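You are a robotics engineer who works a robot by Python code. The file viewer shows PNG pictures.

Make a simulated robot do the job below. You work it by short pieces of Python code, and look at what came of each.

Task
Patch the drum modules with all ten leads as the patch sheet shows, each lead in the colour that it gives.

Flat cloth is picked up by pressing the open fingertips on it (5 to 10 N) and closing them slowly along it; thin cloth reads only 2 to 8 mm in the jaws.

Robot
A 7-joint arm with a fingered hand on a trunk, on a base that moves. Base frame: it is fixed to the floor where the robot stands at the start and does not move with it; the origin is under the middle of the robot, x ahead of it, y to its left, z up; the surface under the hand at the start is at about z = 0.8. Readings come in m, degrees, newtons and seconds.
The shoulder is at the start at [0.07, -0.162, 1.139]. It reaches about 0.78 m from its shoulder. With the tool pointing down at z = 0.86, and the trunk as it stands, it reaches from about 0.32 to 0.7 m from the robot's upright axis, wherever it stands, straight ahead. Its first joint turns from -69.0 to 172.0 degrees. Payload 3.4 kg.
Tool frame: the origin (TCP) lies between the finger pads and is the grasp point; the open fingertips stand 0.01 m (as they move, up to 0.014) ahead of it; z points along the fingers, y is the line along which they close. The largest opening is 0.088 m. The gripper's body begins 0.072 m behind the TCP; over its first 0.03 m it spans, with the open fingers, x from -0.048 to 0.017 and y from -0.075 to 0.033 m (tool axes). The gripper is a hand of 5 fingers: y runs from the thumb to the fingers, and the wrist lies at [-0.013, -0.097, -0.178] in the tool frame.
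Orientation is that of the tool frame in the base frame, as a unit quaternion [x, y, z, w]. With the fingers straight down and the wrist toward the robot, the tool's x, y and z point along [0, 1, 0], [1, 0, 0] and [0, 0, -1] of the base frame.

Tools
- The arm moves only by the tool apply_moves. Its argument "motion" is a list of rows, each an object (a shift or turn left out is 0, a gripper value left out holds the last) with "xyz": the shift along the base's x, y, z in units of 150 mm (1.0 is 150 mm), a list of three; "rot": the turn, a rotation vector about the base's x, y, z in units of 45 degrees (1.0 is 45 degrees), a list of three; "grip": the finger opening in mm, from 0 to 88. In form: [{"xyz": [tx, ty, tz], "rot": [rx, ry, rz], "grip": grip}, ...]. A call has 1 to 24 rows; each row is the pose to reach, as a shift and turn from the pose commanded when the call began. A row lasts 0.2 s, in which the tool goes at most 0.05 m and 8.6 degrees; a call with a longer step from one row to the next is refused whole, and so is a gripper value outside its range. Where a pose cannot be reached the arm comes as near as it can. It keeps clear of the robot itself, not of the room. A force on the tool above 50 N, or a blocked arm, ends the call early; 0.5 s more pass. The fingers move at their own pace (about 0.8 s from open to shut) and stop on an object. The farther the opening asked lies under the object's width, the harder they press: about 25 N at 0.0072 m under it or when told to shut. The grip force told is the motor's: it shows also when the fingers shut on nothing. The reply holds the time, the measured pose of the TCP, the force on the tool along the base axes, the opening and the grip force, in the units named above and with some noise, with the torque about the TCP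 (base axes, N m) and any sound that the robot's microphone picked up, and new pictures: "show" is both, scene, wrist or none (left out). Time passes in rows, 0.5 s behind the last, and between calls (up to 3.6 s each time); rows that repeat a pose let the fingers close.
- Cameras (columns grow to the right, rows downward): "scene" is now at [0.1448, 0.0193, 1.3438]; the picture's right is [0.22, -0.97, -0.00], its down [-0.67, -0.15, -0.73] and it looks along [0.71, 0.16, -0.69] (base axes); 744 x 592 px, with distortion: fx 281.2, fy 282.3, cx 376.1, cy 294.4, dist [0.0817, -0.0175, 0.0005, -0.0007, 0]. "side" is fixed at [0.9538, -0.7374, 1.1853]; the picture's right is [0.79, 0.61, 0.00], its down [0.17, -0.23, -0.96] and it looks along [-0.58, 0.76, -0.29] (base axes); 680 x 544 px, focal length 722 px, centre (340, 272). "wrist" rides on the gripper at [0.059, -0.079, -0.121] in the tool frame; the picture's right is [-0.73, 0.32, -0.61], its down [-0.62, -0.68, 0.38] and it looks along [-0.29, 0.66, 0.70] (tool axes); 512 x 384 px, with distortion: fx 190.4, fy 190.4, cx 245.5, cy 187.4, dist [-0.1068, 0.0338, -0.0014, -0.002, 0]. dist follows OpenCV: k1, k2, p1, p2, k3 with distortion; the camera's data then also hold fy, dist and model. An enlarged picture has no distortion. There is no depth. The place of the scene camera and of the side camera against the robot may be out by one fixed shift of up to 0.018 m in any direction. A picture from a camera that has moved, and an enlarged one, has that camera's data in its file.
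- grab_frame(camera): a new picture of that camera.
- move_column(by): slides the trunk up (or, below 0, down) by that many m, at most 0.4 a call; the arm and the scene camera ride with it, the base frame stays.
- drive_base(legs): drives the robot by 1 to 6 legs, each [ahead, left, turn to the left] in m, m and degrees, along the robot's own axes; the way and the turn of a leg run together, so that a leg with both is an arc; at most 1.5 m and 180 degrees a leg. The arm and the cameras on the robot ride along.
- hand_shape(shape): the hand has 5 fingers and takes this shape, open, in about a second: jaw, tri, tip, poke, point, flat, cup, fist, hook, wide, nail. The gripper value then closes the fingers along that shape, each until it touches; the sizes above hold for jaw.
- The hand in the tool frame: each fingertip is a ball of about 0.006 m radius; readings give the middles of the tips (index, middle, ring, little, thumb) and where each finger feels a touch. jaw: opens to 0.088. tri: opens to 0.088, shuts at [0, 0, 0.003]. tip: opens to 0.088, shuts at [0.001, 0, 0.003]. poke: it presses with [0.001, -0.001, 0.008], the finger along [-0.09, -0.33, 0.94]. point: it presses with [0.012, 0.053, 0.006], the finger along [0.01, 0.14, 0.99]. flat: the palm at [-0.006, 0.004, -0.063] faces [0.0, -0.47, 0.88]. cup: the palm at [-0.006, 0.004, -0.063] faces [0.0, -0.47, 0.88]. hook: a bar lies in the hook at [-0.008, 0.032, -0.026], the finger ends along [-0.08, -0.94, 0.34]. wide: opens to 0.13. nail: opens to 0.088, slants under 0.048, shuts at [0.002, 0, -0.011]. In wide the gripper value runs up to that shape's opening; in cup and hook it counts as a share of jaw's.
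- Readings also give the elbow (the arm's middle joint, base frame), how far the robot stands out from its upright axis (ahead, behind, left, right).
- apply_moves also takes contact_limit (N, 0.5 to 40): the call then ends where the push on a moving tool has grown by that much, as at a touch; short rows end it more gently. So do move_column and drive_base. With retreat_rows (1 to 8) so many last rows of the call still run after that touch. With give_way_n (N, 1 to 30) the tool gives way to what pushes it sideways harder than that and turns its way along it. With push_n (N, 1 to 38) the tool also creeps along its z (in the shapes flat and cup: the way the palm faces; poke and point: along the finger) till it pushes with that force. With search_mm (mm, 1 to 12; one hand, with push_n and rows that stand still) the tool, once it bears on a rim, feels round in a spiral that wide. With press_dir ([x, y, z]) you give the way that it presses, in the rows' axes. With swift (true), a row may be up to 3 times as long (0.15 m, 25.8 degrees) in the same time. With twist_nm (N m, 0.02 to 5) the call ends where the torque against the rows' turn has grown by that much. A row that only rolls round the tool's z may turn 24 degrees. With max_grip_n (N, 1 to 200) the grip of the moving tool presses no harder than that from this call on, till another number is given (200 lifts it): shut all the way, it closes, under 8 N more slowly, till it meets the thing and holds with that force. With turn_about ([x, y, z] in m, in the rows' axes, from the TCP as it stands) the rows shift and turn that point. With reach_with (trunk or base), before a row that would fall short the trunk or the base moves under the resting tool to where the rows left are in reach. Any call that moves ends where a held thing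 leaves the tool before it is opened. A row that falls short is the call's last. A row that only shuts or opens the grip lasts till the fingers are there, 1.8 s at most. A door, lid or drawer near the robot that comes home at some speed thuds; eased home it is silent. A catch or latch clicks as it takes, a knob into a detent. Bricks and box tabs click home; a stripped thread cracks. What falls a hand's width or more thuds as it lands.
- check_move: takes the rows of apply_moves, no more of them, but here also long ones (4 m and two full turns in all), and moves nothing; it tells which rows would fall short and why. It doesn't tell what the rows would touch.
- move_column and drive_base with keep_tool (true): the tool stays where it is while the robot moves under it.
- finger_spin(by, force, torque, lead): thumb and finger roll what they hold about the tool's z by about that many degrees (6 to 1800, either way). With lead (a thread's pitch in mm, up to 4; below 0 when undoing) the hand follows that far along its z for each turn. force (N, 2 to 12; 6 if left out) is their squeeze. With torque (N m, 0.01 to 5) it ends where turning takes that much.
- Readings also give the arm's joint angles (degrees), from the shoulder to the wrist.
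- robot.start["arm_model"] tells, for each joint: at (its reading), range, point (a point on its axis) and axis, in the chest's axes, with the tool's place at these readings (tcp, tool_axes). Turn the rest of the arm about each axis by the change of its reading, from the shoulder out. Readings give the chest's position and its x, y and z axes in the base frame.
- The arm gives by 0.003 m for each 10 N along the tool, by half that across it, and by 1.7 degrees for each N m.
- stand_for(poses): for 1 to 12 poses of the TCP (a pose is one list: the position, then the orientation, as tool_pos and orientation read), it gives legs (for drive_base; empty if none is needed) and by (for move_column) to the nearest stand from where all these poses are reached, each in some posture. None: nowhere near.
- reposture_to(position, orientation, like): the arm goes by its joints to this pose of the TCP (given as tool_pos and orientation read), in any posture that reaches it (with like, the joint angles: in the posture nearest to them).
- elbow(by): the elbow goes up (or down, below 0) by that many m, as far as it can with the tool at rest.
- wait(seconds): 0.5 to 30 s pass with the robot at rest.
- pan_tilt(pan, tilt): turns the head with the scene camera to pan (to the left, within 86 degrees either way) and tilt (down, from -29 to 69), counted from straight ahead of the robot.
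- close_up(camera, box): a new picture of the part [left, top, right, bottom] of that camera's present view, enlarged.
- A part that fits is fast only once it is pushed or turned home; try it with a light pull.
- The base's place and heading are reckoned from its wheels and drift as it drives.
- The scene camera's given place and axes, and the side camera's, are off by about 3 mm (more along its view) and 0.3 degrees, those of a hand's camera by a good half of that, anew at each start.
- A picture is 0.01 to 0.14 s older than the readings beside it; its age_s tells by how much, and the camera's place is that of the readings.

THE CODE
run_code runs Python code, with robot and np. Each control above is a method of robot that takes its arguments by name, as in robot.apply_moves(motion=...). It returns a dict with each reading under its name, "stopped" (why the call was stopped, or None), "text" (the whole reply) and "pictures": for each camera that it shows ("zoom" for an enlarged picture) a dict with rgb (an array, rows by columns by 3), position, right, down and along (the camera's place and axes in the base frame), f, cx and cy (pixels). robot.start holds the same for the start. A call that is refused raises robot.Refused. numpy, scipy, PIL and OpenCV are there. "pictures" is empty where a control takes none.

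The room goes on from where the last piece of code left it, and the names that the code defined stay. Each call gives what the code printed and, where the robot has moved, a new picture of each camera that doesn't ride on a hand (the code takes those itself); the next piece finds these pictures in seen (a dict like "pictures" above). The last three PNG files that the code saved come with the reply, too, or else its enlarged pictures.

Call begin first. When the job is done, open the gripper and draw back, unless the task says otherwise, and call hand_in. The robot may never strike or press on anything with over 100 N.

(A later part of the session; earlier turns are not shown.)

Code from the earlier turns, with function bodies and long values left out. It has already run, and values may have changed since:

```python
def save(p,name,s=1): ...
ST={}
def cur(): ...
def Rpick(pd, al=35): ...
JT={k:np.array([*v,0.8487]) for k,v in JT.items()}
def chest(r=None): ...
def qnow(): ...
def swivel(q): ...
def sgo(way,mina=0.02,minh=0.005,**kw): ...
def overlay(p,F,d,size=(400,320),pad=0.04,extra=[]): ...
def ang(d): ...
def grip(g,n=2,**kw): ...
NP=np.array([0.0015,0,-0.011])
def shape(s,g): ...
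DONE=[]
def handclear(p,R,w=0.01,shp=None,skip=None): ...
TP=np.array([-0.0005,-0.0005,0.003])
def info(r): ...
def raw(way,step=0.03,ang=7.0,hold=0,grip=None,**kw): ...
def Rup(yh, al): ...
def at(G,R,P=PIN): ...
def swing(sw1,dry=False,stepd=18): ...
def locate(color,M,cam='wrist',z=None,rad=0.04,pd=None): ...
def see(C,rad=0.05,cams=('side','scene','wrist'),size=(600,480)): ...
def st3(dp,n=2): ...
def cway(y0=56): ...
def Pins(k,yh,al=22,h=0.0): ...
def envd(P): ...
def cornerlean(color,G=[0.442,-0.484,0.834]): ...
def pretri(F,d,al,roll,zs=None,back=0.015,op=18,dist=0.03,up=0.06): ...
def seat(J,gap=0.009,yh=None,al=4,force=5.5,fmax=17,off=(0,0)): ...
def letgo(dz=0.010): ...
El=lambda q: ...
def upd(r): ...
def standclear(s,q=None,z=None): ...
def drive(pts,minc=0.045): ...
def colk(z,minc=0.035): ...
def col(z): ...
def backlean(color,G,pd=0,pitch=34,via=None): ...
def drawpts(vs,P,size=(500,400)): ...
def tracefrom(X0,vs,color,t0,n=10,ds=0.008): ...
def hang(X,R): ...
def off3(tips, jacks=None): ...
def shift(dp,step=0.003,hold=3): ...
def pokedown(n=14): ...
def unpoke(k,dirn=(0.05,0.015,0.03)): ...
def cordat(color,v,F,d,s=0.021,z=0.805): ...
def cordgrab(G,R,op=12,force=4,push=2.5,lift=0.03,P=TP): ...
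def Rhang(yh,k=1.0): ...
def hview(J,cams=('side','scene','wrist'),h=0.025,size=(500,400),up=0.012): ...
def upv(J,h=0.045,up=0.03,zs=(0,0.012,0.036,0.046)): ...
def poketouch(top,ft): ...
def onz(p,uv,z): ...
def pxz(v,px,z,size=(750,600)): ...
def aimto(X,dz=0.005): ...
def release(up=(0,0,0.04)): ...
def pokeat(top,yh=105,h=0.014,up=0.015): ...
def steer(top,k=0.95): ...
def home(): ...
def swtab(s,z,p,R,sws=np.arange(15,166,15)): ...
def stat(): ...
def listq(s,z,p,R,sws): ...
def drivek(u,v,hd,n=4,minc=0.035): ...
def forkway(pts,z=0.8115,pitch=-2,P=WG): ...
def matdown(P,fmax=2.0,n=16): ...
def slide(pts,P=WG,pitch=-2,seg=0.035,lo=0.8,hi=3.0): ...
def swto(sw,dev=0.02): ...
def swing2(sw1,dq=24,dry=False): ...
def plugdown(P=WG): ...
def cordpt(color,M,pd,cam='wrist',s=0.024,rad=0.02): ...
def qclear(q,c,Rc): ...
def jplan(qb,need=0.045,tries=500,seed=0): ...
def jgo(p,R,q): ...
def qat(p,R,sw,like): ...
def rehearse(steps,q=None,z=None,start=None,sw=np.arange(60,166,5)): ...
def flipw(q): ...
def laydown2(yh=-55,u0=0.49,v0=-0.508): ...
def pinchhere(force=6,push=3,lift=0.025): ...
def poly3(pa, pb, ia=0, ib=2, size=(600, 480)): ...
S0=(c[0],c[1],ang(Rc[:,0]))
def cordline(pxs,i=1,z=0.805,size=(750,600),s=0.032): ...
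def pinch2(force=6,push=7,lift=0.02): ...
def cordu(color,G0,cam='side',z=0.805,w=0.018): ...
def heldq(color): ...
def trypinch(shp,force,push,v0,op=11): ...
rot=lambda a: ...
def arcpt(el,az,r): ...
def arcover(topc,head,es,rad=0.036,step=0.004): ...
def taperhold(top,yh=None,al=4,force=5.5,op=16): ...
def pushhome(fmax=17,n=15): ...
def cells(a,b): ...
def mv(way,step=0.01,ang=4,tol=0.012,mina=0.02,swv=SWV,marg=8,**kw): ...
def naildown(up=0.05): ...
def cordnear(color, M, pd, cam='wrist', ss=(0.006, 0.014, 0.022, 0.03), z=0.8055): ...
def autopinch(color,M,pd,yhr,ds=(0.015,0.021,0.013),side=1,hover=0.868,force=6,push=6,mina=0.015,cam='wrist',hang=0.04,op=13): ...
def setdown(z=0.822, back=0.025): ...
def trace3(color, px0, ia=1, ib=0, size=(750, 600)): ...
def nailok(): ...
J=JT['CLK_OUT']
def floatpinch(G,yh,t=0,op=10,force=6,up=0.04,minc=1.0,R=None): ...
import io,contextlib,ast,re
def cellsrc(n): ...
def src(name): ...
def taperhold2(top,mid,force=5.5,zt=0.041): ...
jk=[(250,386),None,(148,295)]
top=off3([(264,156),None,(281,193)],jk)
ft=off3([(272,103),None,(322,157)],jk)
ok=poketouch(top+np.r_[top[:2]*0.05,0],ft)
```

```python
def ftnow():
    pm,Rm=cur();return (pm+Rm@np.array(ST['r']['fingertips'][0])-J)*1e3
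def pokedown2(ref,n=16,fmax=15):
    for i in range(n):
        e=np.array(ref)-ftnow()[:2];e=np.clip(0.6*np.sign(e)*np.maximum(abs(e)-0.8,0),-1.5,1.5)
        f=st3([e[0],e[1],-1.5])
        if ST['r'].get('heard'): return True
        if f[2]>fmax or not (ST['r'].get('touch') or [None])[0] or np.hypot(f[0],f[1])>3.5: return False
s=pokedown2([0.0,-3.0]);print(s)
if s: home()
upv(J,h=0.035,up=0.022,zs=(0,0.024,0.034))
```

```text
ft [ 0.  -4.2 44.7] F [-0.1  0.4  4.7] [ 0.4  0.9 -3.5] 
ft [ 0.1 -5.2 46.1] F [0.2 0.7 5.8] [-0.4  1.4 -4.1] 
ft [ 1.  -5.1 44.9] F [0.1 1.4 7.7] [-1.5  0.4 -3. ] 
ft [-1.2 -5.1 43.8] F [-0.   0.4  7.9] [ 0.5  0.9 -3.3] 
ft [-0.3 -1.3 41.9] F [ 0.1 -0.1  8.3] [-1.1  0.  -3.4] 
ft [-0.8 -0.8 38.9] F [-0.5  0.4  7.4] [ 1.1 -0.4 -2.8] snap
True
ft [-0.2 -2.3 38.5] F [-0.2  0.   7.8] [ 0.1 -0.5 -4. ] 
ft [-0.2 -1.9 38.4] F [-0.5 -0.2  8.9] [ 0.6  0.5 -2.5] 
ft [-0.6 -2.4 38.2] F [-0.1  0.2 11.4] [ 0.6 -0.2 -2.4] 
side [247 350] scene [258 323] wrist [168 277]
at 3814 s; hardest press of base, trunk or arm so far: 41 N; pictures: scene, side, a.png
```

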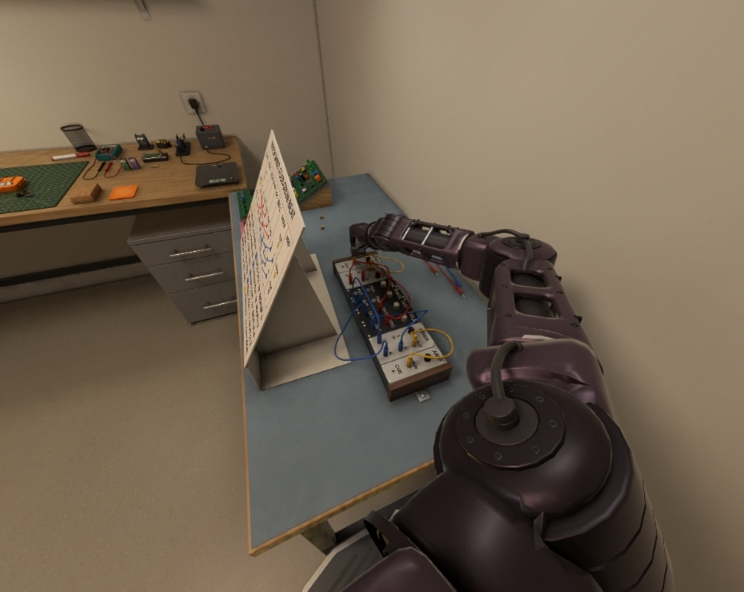

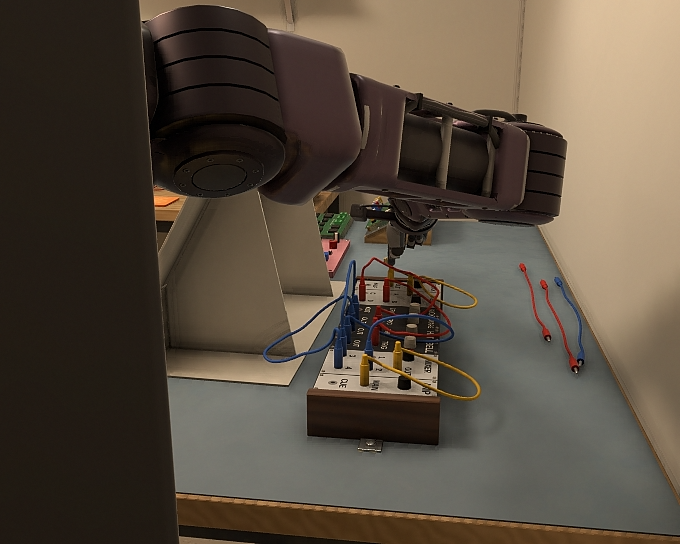

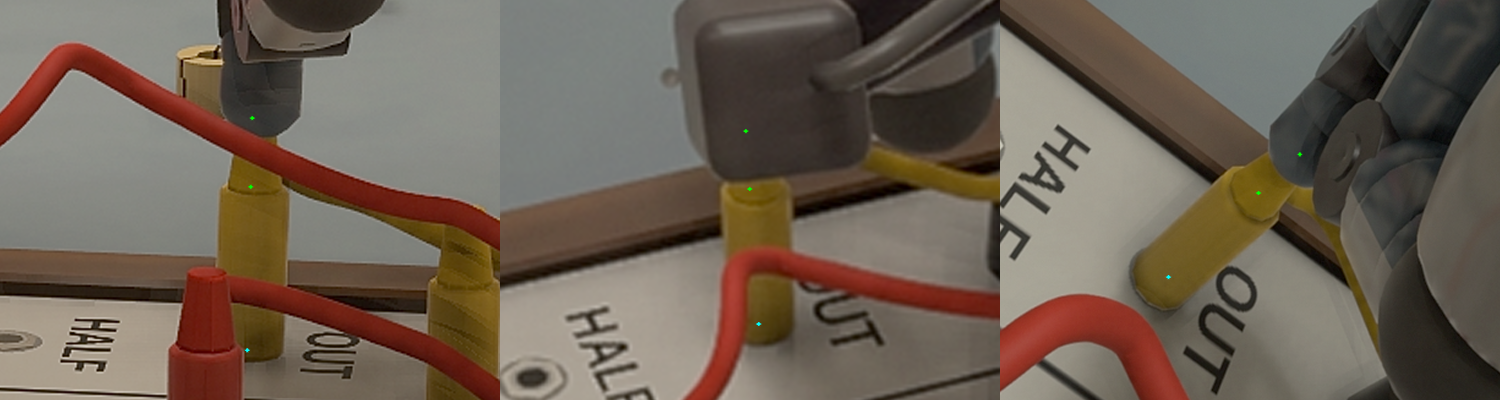

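```python
unpoke('CLK_OUT',(0.012,0.004,0.035));shape('nail',20)
mv([at([0.45,-0.06,0.98],Rup(90,0),NP)],step=0.012,ang=4);colk(1.25);stat();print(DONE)
see((0.55,-0.12,0.82),0.24,cams=('side','scene'),size=(900,720))
print(cellsrc(604)[:900],cellsrc(605)[:1200],cellsrc(606)[:1200],cellsrc(607)[:1200],cellsrc(608)[:1200],cellsrc(609)[:1200],cellsrc(610)[:2000])
```

```text
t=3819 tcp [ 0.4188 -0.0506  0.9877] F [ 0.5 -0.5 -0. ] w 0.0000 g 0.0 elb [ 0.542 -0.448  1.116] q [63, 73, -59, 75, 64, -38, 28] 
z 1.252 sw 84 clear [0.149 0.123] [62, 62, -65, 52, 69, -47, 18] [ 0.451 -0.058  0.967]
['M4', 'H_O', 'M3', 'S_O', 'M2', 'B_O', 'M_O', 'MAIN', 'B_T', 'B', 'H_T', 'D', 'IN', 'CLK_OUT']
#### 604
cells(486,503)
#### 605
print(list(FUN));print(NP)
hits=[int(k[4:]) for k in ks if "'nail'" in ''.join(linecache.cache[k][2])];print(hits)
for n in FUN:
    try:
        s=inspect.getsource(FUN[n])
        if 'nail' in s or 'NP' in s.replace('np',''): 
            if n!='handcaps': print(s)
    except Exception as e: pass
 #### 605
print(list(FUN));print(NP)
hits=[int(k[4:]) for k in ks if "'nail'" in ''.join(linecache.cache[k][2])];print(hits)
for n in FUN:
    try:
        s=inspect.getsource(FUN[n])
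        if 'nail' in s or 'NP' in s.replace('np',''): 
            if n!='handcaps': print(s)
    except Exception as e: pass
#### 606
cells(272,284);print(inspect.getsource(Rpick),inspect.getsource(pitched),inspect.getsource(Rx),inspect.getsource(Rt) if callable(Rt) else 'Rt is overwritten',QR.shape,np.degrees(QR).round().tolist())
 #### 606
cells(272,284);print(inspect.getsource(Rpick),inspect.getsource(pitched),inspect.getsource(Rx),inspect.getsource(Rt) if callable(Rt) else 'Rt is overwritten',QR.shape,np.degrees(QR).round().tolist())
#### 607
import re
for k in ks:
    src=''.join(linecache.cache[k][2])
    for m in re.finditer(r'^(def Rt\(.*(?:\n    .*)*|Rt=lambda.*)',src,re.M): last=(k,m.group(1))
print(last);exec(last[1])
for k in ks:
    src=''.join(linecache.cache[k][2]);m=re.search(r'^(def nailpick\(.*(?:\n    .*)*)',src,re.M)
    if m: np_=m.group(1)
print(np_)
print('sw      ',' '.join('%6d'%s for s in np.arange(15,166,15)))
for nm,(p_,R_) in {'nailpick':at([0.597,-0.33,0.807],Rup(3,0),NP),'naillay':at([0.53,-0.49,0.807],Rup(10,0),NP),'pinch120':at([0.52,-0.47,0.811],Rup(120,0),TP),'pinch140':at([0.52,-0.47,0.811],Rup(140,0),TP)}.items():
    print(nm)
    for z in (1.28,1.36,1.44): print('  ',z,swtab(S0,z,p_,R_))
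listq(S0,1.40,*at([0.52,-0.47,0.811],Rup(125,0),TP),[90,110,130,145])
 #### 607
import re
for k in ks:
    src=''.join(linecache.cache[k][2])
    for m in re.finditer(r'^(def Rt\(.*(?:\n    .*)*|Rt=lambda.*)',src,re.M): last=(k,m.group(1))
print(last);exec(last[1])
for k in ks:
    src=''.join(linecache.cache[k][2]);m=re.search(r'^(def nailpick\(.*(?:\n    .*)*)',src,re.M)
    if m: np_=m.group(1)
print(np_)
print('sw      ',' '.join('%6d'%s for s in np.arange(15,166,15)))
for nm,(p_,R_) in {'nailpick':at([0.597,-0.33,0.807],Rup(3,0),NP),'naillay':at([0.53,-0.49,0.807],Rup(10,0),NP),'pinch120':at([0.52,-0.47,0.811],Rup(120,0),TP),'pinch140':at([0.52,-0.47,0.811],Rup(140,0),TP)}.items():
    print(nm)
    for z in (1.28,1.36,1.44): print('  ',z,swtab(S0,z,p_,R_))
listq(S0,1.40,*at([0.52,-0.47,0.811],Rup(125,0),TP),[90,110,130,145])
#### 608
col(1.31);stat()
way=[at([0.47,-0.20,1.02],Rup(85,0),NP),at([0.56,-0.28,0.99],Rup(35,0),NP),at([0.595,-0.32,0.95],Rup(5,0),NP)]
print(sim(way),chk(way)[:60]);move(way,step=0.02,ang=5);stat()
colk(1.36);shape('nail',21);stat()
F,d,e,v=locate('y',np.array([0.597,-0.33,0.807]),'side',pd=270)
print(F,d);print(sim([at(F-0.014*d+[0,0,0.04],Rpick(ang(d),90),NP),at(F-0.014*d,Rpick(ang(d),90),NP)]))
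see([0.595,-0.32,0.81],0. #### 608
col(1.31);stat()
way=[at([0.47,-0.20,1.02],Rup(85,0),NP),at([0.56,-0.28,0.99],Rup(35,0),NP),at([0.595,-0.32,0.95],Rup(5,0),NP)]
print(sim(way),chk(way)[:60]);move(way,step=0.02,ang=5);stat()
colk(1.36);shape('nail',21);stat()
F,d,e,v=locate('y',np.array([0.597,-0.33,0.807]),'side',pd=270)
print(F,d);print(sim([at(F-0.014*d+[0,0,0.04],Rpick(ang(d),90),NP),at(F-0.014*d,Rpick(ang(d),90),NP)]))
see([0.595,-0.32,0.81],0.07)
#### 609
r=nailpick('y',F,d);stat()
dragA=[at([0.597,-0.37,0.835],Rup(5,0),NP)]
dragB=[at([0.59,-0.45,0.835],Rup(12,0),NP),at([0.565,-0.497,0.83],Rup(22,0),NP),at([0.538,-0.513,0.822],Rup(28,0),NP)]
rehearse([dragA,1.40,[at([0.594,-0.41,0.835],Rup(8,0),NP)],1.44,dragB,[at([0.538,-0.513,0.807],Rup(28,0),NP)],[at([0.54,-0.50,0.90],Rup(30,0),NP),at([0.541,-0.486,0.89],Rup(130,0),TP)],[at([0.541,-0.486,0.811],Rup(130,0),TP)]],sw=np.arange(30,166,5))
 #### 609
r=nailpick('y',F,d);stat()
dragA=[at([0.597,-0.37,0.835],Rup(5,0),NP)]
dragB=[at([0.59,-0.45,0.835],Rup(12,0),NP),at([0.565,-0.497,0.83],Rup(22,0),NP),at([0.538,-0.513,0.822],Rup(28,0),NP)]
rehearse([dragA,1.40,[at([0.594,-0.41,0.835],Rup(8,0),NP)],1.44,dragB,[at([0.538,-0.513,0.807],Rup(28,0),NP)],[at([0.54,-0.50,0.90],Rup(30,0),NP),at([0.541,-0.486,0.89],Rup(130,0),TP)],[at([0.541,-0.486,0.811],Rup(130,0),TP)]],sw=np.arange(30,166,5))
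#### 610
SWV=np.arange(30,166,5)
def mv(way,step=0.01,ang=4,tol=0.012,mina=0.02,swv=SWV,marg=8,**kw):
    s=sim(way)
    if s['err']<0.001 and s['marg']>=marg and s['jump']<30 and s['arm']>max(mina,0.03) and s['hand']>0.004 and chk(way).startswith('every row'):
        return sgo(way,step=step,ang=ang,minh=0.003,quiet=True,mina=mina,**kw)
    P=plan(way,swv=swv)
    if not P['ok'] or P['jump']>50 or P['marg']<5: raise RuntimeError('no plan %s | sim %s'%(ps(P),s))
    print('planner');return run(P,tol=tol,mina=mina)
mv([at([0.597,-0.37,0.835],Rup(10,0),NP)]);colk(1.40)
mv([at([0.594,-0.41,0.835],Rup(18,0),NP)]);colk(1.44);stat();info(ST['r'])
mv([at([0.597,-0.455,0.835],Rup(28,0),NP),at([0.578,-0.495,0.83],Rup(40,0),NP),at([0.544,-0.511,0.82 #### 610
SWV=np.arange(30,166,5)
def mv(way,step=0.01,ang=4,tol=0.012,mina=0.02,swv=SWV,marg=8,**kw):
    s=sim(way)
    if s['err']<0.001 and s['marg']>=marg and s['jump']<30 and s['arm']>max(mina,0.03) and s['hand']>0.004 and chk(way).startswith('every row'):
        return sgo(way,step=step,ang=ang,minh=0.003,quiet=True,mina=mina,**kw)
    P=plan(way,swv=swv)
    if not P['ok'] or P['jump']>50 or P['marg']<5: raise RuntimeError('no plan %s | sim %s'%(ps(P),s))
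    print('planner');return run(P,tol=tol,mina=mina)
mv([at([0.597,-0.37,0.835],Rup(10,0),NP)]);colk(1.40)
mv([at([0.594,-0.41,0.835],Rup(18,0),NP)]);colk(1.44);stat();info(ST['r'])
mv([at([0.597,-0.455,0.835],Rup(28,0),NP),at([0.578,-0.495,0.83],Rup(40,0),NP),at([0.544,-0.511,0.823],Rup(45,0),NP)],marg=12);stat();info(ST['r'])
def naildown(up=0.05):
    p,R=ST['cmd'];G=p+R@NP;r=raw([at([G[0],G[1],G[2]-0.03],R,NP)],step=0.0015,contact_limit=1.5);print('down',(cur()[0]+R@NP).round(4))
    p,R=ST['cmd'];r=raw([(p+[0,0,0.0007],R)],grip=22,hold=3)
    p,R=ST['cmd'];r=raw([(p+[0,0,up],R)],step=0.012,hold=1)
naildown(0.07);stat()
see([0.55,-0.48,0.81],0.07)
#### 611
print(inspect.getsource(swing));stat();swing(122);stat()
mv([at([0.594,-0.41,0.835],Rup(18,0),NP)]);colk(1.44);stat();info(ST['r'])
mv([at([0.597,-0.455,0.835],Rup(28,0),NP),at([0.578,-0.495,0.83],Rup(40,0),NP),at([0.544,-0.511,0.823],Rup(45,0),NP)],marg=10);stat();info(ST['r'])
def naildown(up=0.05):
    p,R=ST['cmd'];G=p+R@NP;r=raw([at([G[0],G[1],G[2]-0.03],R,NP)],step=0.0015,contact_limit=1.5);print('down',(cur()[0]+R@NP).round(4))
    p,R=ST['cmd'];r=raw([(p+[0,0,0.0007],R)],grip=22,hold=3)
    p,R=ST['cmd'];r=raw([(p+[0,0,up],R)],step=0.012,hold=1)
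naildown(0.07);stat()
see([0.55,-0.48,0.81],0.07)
at 3827 s; hardest press of base, trunk or arm so far: 41 N; pictures: scene, side, a.png
```

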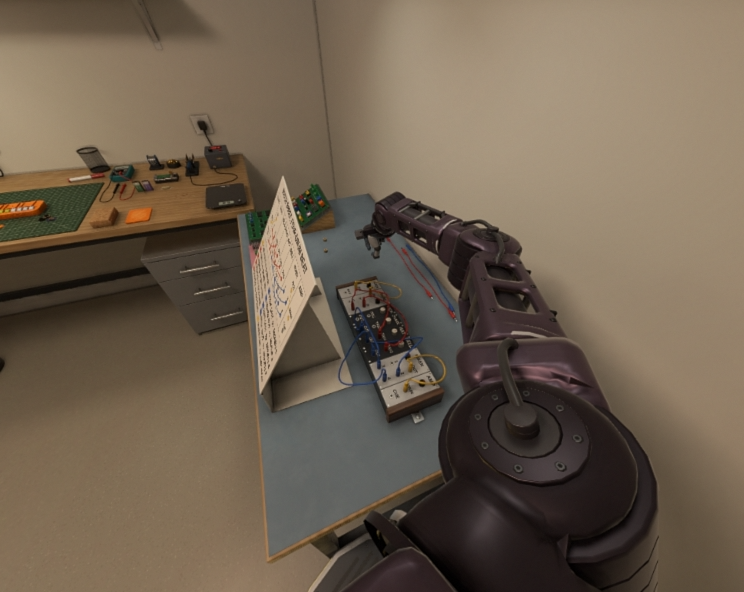

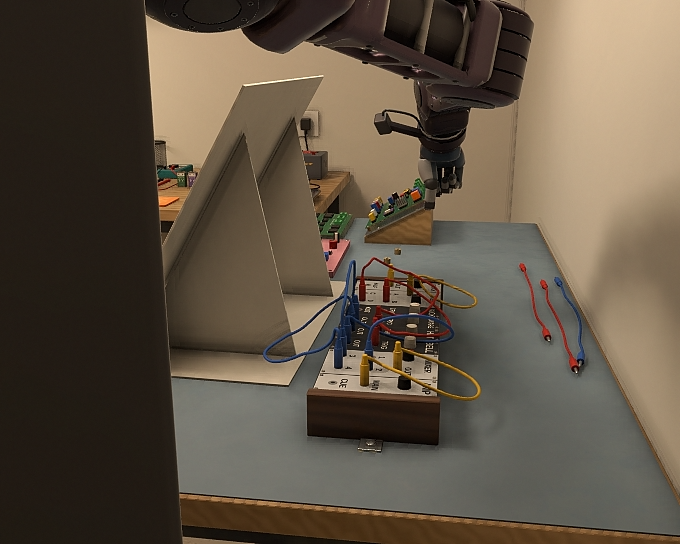

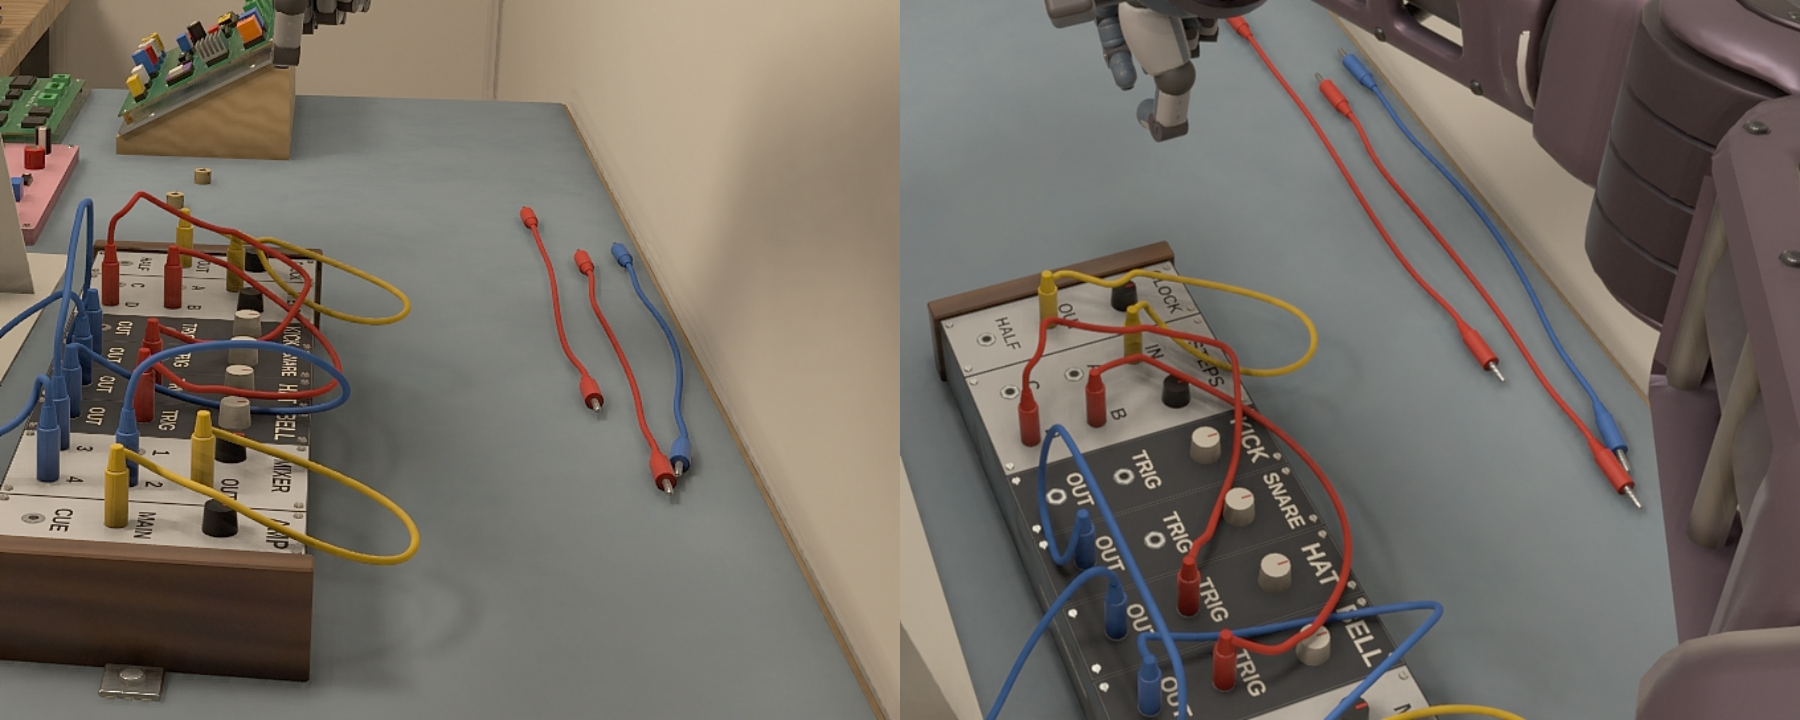

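```python
b=io.StringIO()
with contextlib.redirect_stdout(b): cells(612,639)
s=b.getvalue();s=re.sub(r'\ndef .*(\n    .*)*','',s);print(s[:15500])
```

```text
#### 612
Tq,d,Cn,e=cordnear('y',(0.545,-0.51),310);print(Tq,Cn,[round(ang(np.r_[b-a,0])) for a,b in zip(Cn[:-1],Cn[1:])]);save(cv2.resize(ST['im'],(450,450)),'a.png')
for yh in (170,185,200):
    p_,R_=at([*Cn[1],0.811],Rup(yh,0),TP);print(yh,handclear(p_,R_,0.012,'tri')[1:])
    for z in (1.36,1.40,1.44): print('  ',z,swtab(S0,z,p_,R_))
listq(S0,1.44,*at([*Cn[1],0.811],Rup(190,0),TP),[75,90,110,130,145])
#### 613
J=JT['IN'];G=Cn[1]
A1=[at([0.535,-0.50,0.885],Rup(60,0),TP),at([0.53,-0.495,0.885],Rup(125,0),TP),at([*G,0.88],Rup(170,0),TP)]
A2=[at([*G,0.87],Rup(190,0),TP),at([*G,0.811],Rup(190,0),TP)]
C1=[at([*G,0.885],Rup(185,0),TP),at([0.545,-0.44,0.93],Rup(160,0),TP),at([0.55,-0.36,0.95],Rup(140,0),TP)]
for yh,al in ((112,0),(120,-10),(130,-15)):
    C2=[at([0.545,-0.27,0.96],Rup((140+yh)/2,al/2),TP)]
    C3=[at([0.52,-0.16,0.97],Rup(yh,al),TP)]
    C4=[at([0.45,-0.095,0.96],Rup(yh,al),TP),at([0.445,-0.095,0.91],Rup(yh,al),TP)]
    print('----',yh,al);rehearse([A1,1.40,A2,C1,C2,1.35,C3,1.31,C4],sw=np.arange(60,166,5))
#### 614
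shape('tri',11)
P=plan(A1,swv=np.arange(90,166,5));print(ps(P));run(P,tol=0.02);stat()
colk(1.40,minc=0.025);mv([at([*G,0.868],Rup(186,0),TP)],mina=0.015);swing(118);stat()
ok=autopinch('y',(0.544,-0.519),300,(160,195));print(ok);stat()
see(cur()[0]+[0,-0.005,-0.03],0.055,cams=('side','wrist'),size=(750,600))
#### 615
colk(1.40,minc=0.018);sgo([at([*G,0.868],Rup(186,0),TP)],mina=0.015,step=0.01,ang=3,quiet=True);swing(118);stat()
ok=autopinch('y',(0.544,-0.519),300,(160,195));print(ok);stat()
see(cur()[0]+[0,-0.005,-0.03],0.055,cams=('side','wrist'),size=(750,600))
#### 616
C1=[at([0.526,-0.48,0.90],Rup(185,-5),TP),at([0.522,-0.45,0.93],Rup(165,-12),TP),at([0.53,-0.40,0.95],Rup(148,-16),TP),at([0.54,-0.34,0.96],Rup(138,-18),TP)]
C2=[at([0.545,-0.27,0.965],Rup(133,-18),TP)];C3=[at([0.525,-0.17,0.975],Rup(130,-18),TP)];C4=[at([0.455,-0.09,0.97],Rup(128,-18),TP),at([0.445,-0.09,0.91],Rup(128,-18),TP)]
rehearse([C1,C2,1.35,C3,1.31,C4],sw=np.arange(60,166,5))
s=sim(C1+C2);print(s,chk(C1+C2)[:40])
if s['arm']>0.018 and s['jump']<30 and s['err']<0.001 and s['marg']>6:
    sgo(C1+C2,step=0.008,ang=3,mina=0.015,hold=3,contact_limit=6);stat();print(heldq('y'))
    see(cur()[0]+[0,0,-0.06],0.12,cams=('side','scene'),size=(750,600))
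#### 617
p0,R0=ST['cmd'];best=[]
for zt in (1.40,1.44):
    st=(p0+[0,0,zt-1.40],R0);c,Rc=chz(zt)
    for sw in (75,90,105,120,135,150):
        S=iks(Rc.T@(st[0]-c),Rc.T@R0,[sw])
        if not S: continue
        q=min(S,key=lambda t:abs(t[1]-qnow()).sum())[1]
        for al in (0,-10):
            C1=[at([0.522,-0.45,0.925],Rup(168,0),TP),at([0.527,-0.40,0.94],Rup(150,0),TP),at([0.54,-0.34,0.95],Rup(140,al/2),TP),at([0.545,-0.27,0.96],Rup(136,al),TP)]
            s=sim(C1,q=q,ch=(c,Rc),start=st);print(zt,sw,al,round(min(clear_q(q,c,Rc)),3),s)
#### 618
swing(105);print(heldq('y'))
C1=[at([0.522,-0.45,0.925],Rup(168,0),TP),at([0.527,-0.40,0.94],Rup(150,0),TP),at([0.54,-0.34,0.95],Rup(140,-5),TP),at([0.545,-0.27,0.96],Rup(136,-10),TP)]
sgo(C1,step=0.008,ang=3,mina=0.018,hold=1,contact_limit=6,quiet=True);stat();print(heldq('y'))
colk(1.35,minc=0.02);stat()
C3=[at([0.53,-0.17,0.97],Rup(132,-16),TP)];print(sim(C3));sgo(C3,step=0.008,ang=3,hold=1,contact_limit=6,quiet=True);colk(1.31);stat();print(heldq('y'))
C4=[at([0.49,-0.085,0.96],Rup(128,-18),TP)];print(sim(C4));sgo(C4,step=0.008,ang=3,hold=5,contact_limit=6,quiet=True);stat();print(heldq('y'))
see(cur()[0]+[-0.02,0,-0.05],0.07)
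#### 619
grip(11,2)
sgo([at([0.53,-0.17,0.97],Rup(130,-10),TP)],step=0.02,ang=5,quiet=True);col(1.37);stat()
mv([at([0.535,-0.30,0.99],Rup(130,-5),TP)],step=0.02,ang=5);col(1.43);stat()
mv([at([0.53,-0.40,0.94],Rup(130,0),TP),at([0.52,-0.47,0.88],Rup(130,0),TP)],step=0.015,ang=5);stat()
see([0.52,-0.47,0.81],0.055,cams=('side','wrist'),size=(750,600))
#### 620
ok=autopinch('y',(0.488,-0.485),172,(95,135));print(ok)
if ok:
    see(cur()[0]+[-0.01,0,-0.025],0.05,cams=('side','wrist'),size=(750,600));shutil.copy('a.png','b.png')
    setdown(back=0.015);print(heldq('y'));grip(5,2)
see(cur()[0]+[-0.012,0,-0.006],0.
at 3827 s; hardest press of base, trunk or arm so far: 41 N; pictures: none, as the robot has not moved
```

```python
sws=[45,60,75,90,105,120,135]
print('sw',sws)
for (u,v) in ((0.535,-0.20),(0.535,-0.25)):
  for yh in (140,155,170):
    for z in (1.22,1.29,1.36):
        s=swtab(S0,z,*at([u,v,0.811],Rup(yh,0),TP),sws)
        if s.strip(' -'): print(u,v,yh,z,s)
print('jacks')
for k in ('S_T','K_T','A'):
  for yh in (75,90,105,125,145):
    for z in (1.22,1.29):
        R_=Rup(yh,0);s=swtab(S0,z,*at(JT[k]+[0,0,0.05]-0.013*R_[:,0],R_,TP),sws)
        if s.strip(' -'): print(k,yh,z,s)
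print('yh0')
for (u,v) in ((0.60,-0.12),(0.585,-0.20),(0.54,-0.25)):
  for yh in (-20,0):
    for z in (1.22,1.29,1.36):
        s=swtab(S0,z,*at([u,v,0.807],Rup(yh,0),NP),[75,90,105,120,135,150])
        if s.strip(' -'): print(u,v,yh,z,s)
```

```text
sw [45, 60, 75, 90, 105, 120, 135]
0.535 -0.2 140 1.22  56/ 9  54/15  53/20  52/25  52/26  52/28  53/28
0.535 -0.25 140 1.22  54/ 6  51/14  49/22  47/30  47/34  47/43  48/41
0.535 -0.25 140 1.29  57/14  55/19  53/25  52/29  52/26  52/29  52/29
0.535 -0.25 155 1.22   --    43/ 5  41/12  40/18  39/23  40/28  40/30
0.535 -0.25 170 1.22   --     --    40/ 0  39/ 5  39/ 9  39/11  40/13
jacks
S_T 75 1.22   --   105/ 1  81/ 7  70/14  73/22   --   119/10
S_T 75 1.29 131/ 8 121/11  97/16  85/21  87/27 101/27   --  
S_T 90 1.22 127/ 3  98/10  74/17  62/26  64/34  79/ 3 106/14
S_T 90 1.29 149/14 115/20  90/26  78/33  77/39  90/31   --  
S_T 105 1.22 129/ 7  95/15  71/25  59/35  60/43  73/ 5  99/16
S_T 105 1.29 145/18 112/25  88/33  75/42  74/50  84/35   --  
S_T 125 1.22 127/ 7  95/17  73/28  62/39  62/51  74/ 0  97/13
S_T 125 1.29 144/16 113/25  91/35  79/46  78/56  87/39 106/ 1
S_T 145 1.22 131/ 2 103/12  84/23  74/33  74/43  85/11 105/ 4
S_T 145 1.29 148/10 122/19 104/28  93/37  92/44 100/41 116/ 8
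K_T 75 1.22 116/ 0 119/ 5  98/11  88/18  92/26 108/ 8 121/ 3
K_T 75 1.29 128/11 130/15 115/20 105/25 107/31 121/28 120/ 1
K_T 90 1.22 121/ 6 112/13  90/20  80/29  83/37  98/ 7 123/ 5
K_T 90 1.29 149/18 129/23 108/29  98/36  98/43 111/31 133/ 2
K_T 105 1.22 126/10 109/18  88/27  78/37  80/47  93/ 8 117/ 4
K_T 105 1.29 156/21 127/28 107/36  96/44  96/53 106/34 127/ 4
K_T 125 1.22 134/10 112/19  93/29  84/39  85/50  96/14   --  
K_T 125 1.29 156/19 131/27 114/36 104/45 104/55 112/38 129/ 9
K_T 145 1.22 146/ 4 125/13 109/22 102/31 103/39 112/22   --  
K_T 145 1.29 166/12 147/19 133/27 126/34 126/35 132/41 146/16
A 75 1.22 125/ 9 126/13 126/19 125/25 123/33 120/20   --  
A 75 1.29 120/21 121/24 122/28 121/34 119/40 116/32 113/11
A 90 1.22 139/15 147/20 134/27 127/35 130/43 141/21   --  
A 90 1.29 141/26 142/31 143/37 142/43 141/47 139/34 136/12
A 105 1.22 148/18 149/25 135/32 128/40 130/49 141/24 158/ 1
A 105 1.29 160/29 161/35 161/40 155/40 156/40 158/37 155/15
A 125 1.22 171/17 162/23 152/30 147/37 148/38 155/29 168/ 7
A 125 1.29 145/20 152/20 157/20 159/20 159/20 156/20 150/20
yh0
0.585 -0.2 -20 1.22   --    95/ 1  95/ 4  96/ 7  97/11  98/12
0.585 -0.2 0 1.22  92/ 0  95/ 3  97/ 8 100/14 102/21 104/ 3
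0.54 -0.25 -20 1.22   --     --     --   101/ 1 104/10   --  
0.54 -0.25 -20 1.29   --     --   100/ 3 102/ 9 104/14 105/12
0.54 -0.25 0 1.22   --     --     --   102/ 7 106/13   --  
0.54 -0.25 0 1.29   --    98/ 3 101/ 8 104/14 106/21 108/ 8
0.54 -0.25 0 1.36 102/10 103/10 103/10 104/10 104/10 105/10
at 3827 s; hardest press of base, trunk or arm so far: 41 N; pictures: none, as the robot has not moved
```

```python
F,d,e,v=locate('r',np.array([0.622,-0.127,0.807]),'scene',pd=275,rad=0.025);print(F,d)
G=F-0.012*d
for dy,al in ((0,0),(15,0),(15,8),(10,12),(0,15)):
    R_=Rup(ang(d)+90+dy,al)
    print(dy,al,handclear(*at(G,R_,NP),0.019,'nail')[:2])
    for z in (1.15,1.19,1.23):
        s=swtab(S0,z,*at(G,R_,NP),[75,90,105,120,135,150])
        if s.strip(' -'): print('   ',z,s)
print(Rpick(275,90).round(2),Rup(5,0).round(2))
see([0.635,-0.17,0.807],0.1,cams=('side','scene'),size=(750,600))
```

```text
plug mid [ 0.6247 -0.1252  0.807 ] ang -89.6 err 0.36
[ 0.6248 -0.1372  0.807 ] [ 0.0062 -1.      0.    ]
0 0 [(-2.3, 'mat', [2, 14, -10]), (25.6, 'wall', [4, 41, -25])]
15 0 [(-2.3, 'mat', [2, 14, -10]), (27.7, 'wall', [4, 41, -25])]
    1.15  97/ 6  97/ 6  98/ 6  98/ 6  99/ 6  99/ 6
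15 8 [(-2.2, 'mat', [2, 14, -10]), (27.2, 'wall', [4, 41, -25])]
    1.15  96/18  98/21 100/25 102/27 103/19 104/ 0
    1.19  98/10  99/10  99/10 100/10 101/10 101/10
10 12 [(-2.2, 'mat', [2, 14, -10]), (26.1, 'wall', [4, 41, -25])]
    1.15  93/17  95/20  97/25  99/30 100/19   --  
    1.19  94/15  96/15  97/15  98/15  98/15  99/11
0 15 [(-2.1, 'mat', [2, 14, -10]), (25.6, 'wall', [4, 41, -25])]
    1.15  87/14  89/17  91/21  92/25  94/20  95/ 1
    1.19  89/ 8  89/ 8  90/ 8  91/ 8  91/ 8  91/ 8
[[-0.09  1.    0.  ]
 [ 1.    0.09 -0.  ]
 [-0.    0.   -1.  ]] [[-0.09  1.   -0.  ]
 [ 1.    0.09  0.  ]
 [ 0.    0.   -1.  ]]
at 3827 s; hardest press of base, trunk or arm so far: 41 N; pictures: a.png
```

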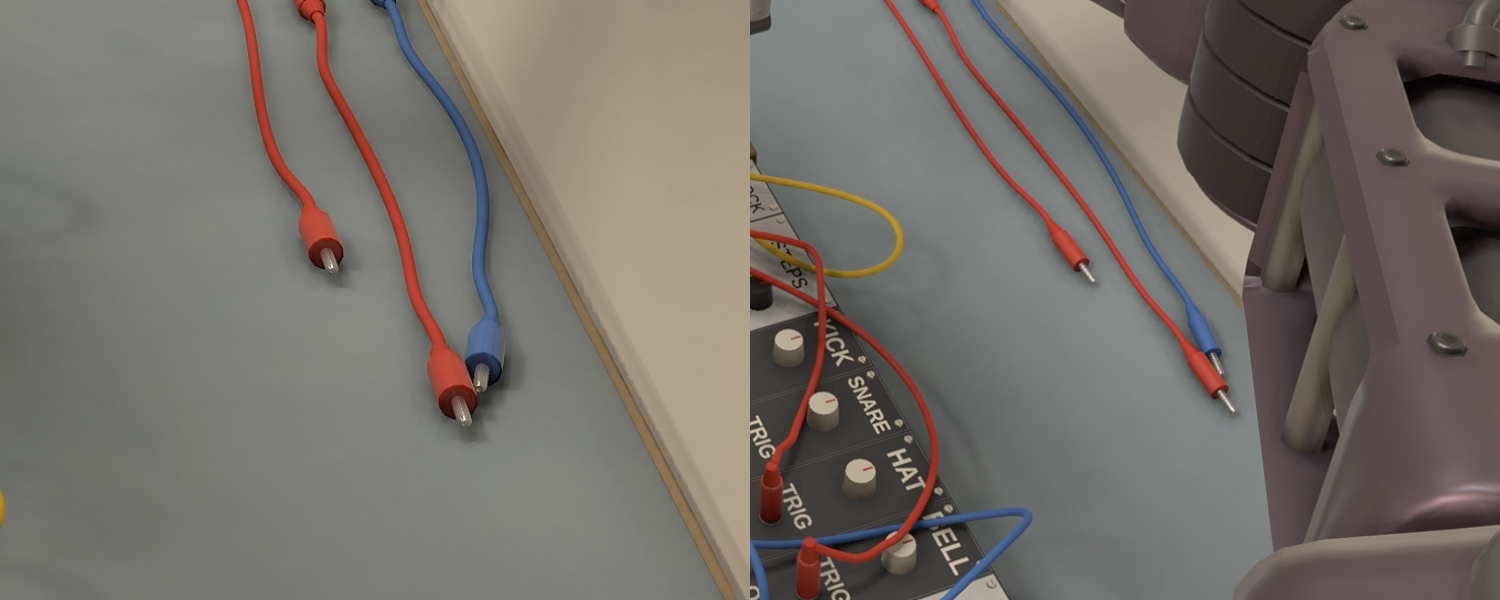

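```python
Rk=Rup(10,12)
S1=[at([0.53,-0.07,0.97],Rup(62,4),NP),at([0.595,-0.11,0.93],Rup(30,10),NP)]
S2=[at([0.622,-0.125,0.865],Rk,NP)]
rehearse([1.20,S1,1.17,S2,[at([0.625,-0.125,0.807],Rk,NP)],[at([0.62,-0.135,0.835],Rk,NP),at([0.595,-0.20,0.835],Rup(5,10),NP)],1.25,[at([0.585,-0.27,0.835],Rup(5,6),NP)],1.33],sw=np.arange(75,140,5))
colk(1.20);mv(S1,step=0.015,ang=5,swv=np.arange(85,135,5));stat();swing(110);colk(1.17);mv(S2,step=0.012,swv=np.arange(95,135,5),hold=2);stat()
F,d,e,v=locate('r',np.array([0.6247,-0.125,0.807]),'wrist',pd=270,rad=0.025);save(overlay(v,F,d),'b.png')
```

```text
trunk 1.2 [ 71.  64. -71.  55.  71. -52.  18.] sw 84
  sim {'q': array([ 61.,  74., -74.,  60.,  52., -59.,  88.]), 'arm': 0.099, 'hand': 0.054, 'marg': 22, 'err': 0.0, 'jump': 9, 'sw': 97} 
  plan {'ok': True, 'cost': 1.0, 'arm': 0.099, 'hand': 0.054, 'self': 0.187, 'marg': 24, 'jump': 15, 'q0': array([ 70.,  66., -69.,  57.,  67., -53.,  29.]), 'q1': array([ 66.,  74., -82.,  60.,  54., -57.,  89.])}
trunk 1.17 [ 71.  76. -82.  62.  55. -61.  87.] sw 97
  sim {'q': array([ 64.,  70., -85.,  52.,  53., -62., 107.]), 'arm': 0.099, 'hand': 0.034, 'marg': 19, 'err': 0.0, 'jump': 8, 'sw': 105} 
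  plan {'ok': True, 'cost': 0.4, 'arm': 0.102, 'hand': 0.034, 'self': 0.189, 'marg': 19, 'jump': 11, 'q0': array([ 66.,  73., -81.,  58.,  52., -62.,  98.]), 'q1': array([ 65.,  70., -86.,  52.,  54., -61., 107.])}
  sim {'q': array([ 57.,  62., -86.,  38.,  56., -52., 106.]), 'arm': 0.079, 'hand': 0.031, 'marg': 24, 'err': 0.0, 'jump': 8, 'sw': 110} 
  plan {'ok': True, 'cost': 0.2, 'arm': 0.098, 'hand': 0.031, 'self': 0.179, 'marg': 23, 'jump': 8, 'q0': array([ 58.,  66., -81.,  46.,  53., -58., 107.]), 'q1': array([ 54.,  62., -78.,  38.,  53., -54., 105.])}
  sim {'q': array([ 58.,  79., -88.,  77.,  50., -70., 129.]), 'arm': 0.08, 'hand': 0.034, 'marg': 11, 'err': 0.0, 'jump': 10, 'sw': 111} 
  plan {'ok': True, 'cost': 1.4, 'arm': 0.082, 'hand': 0.036, 'self': 0.188, 'marg': 13, 'jump': 14, 'q0': array([ 62.,  69., -89.,  52.,  54., -58., 112.]), 'q1': array([  69.,   79., -102.,   77.,   52.,  -68.,  131.])}
trunk 1.25 [ 40.  69. -75.  63.  45. -62. 130.] sw 112
  sim {'q': array([ 35.,  77., -77.,  83.,  44., -68., 141.]), 'arm': 0.075, 'hand': 0.062, 'marg': 13, 'err': 0.0, 'jump': 7, 'sw': 119} 
  plan {'ok': True, 'cost': 0.7, 'arm': 0.076, 'hand': 0.063, 'self': 0.192, 'marg': 14, 'jump': 11, 'q0': array([ 37.,  73., -75.,  74.,  44., -65., 135.]), 'q1': array([ 37.,  78., -80.,  83.,  44., -67., 141.])}
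trunk 1.33 [ 27.  65. -73.  65.  40. -59. 140.] sw 119
z 1.201 sw 92 clear [0.098 0.054] [54, 73, -63, 60, 49, -60, 86] [ 0.596 -0.108  0.916]
t=3833 tcp [ 0.5957 -0.11    0.9185] F [ 0.2  0.3 -0.3] w 0.0199 g 0.0 elb [ 0.543 -0.447  1.175] q [73, 74, -93, 60, 57, -55, 91] 
z 1.172 sw 108 clear [0.117 0.035] [68, 70, -92, 52, 56, -60, 108] [ 0.623 -0.123  0.855]
plug mid [ 0.6232 -0.1283  0.807 ] ang -88.9 err 0.26
at 3837 s; hardest press of base, trunk or arm so far: 41 N; pictures: scene, side, b.png
```

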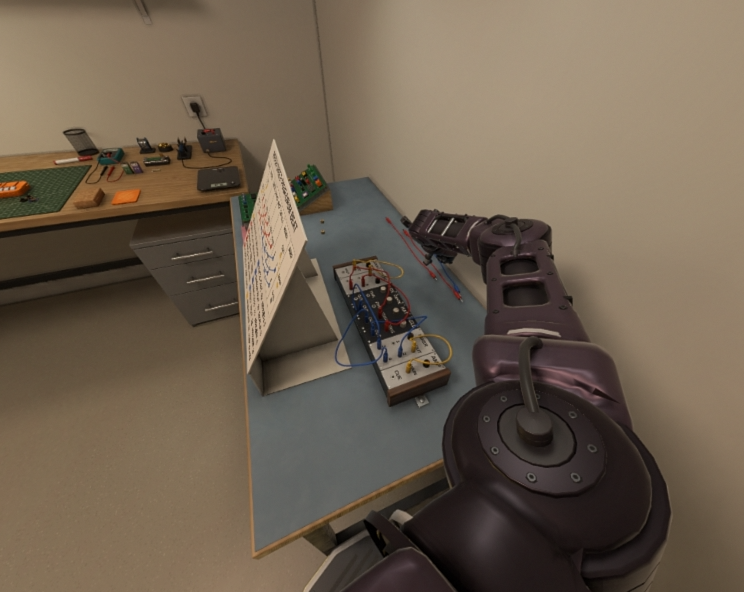

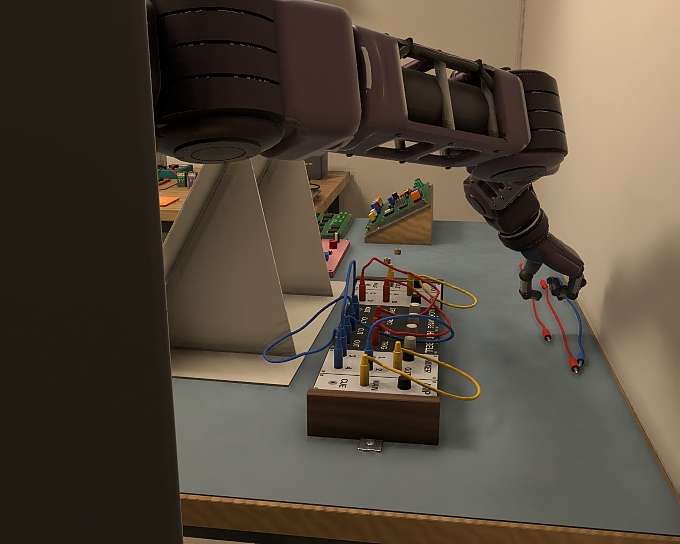

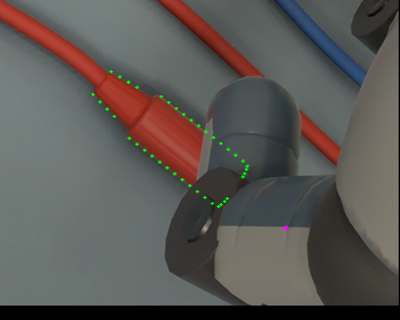

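```python
def nailR(G,Rk,op=19,force=5,lift=0.024):
    G=np.array(G,float);z=G[2]
    sgo([at(G+[0,0,0.03],Rk,NP)],quiet=True,grip=op);sgo([at(G+[0,0,0.009],Rk,NP)],step=0.012,quiet=True,minh=-0.003,contact_limit=4)
    r=raw([at(G-[0,0,0.005],Rk,NP)],step=0.0012,contact_limit=3);print('touch',(cur()[0]+Rk@NP).round(4),bool(r['stopped']))
    r=grip(0,6,max_grip_n=force,push_n=3,press_dir=[0,0,-1]);p,R=cur()
    r=raw([(p+[0,0,lift],R)],step=0.008,hold=1);info(r);nailok()
nailR([0.6235,-0.127,0.807],Rup(8,11))
sw_=np.arange(105,135,5)
mv([at([0.612,-0.155,0.832],Rup(6,11),NP),at([0.598,-0.185,0.832],Rup(5,10),NP)],swv=sw_);nailok();colk(1.22);stat()
mv([at([0.587,-0.235,0.832],Rup(5,8),NP)],swv=sw_);nailok();colk(1.28);stat()
mv([at([0.583,-0.29,0.832],Rup(7,4),NP)],swv=sw_);nailok();colk(1.35);stat()
mv([at([0.583,-0.36,0.832],Rup(12,0),NP)],swv=sw_);nailok();colk(1.40);stat()
if abs(swivel(qnow())-122)>6: swing(122);stat()
mv([at([0.584,-0.41,0.832],Rup(20,0),NP)]);nailok();colk(1.44);stat()
mv([at([0.588,-0.455,0.832],Rup(28,0),NP),at([0.582,-0.492,0.828],Rup(38,0),NP)],marg=10);nailok();stat()
naildown(0.07)
see((0.58,-0.33,0.81),0.22,cams=('side','scene'),size=(750,600))
```

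```text
touch [ 0.6259 -0.1263  0.8108] True
w 0.0048 g 4.5 F [ 0.5  0.9 -0.1] tips [[3.4, 7.1, -9.5], [2.0, -11.5, -11.9]] touch [[3.2, 3.5, -10.5], [1.8, -6.1, -10.9]]  
w 0.0048 w 0.0048 z 1.218 sw 118 clear [0.094 0.058] [58, 70, -96, 64, 52, -61, 130] [ 0.598 -0.185  0.819]
w 0.0048 z 1.277 sw 126 clear [0.095 0.059] [50, 69, -98, 68, 48, -58, 141] [ 0.587 -0.234  0.819]
w 0.0048 z 1.340 sw 136 clear [0.096 0.06 ] [42, 65, -102, 67, 46, -53, 148] [ 0.582 -0.291  0.818]
w 0.0048 z 1.399 sw 148 clear [0.098 0.061] [32, 60, -106, 66, 38, -48, 157] [ 0.582 -0.362  0.818]
t=3860 tcp [ 0.5829 -0.3607  0.822 ] F [-0.6  0.  -0.6] w 0.0048 g 5.5 elb [ 0.537 -0.529  1.22 ] q [6, 58, -58, 65, 26, -56, 139] 
z 1.400 sw 120 clear [0.099 0.063] [6, 58, -58, 65, 26, -56, 139] [ 0.583 -0.361  0.822]
w 0.0048 z 1.438 sw 131 clear [0.101 0.064] [-1, 55, -60, 64, 14, -50, 146] [ 0.585 -0.411  0.821]
w 0.0047 z 1.442 sw 157 clear [0.081 0.061] [-16, 56, -60, 73, -12, -48, 158] [ 0.583 -0.494  0.818]
down [ 0.5833 -0.4917  0.8108]
at 3872 s; hardest press of base, trunk or arm so far: 41 N; pictures: scene, side, a.png
```

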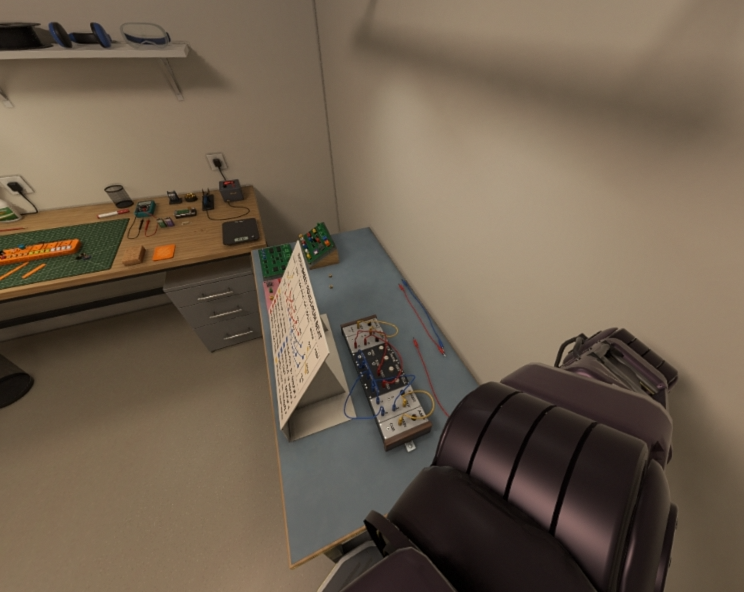

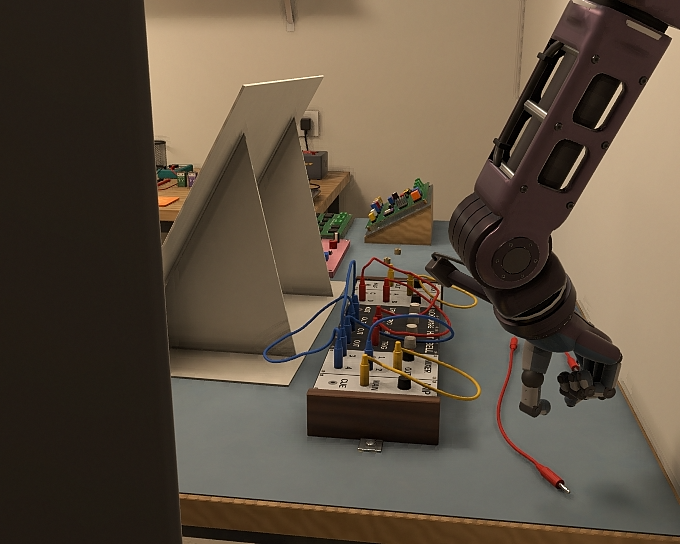

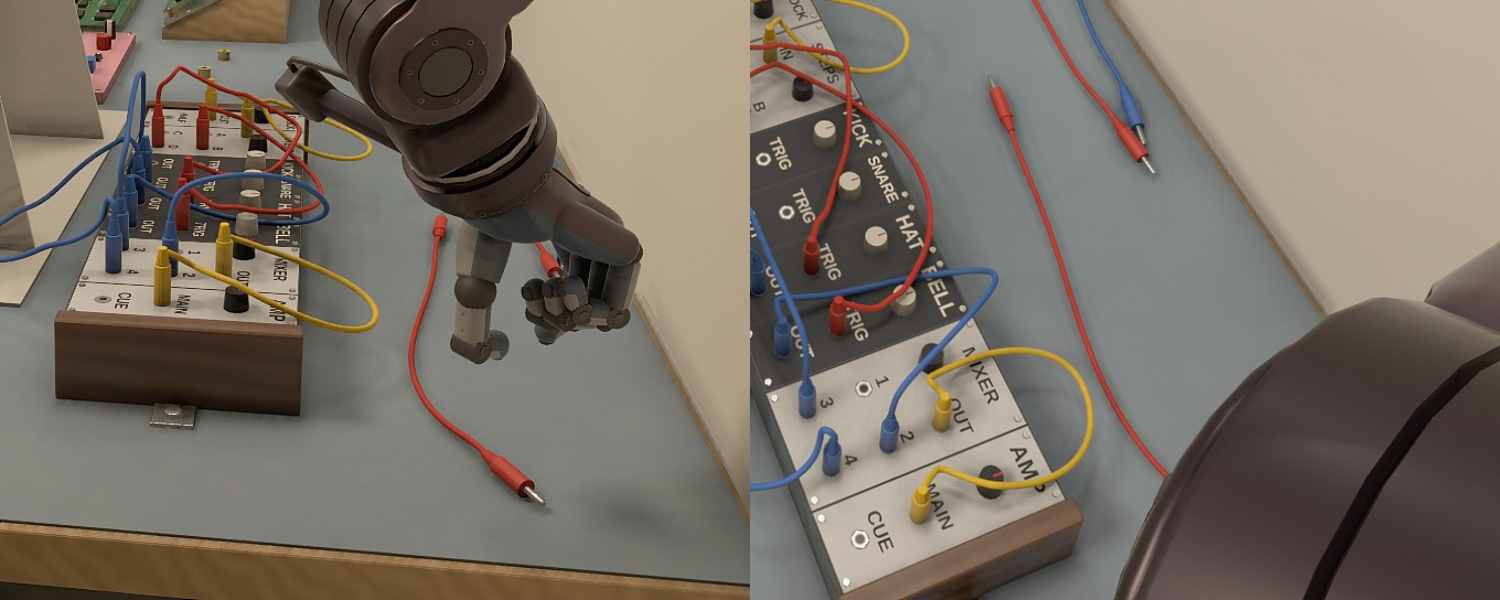

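```python
shape('tri',12)
mv([at([0.58,-0.42,0.90],Rup(35,0),TP)],step=0.015,ang=5);swing(120);colk(1.38)
mv([at([0.57,-0.32,0.93],Rup(35,0),TP)],step=0.015,ang=5);colk(1.30);stat()
mv([at([0.555,-0.22,0.95],Rup(45,0),TP)],step=0.015,ang=5);colk(1.25);stat()
mv([at([0.50,-0.12,0.975],Rup(80,0),TP)],step=0.015,ang=5,hold=2);stat()
see([0.41,-0.13,0.875],0.07)
```

```text
t=3879 tcp [ 0.5796 -0.4203  0.9033] F [-0.1 -0.2  0.1] w 0.0107 g 0.0 elb [ 0.593 -0.628  1.286] q [-36, 58, -15, 91, 2, -56, 124] 
z 1.297 sw 107 clear [0.026 0.086] [-59, 75, 27, 110, 30, -70, 110] [ 0.569 -0.319  0.934]
planner
t=3888 tcp [ 0.5536 -0.2187  0.9531] F [-0.8  0.5  0. ] w 0.0107 g 0.0 elb [ 0.563 -0.47   1.319] q [-59, 103, 14, 92, 46, -48, 114] 
z 1.250 sw 107 clear [0.048 0.1  ] [-44, 89, 20, 97, 46, -64, 94] [ 0.553 -0.219  0.953]
z 1.256 sw 132 clear [0.113 0.152] [-60, 112, 20, 75, 78, -26, 56] [ 0.501 -0.12   0.977]
at 3892 s; hardest press of base, trunk or arm so far: 41 N; pictures: scene, side, a.png
```

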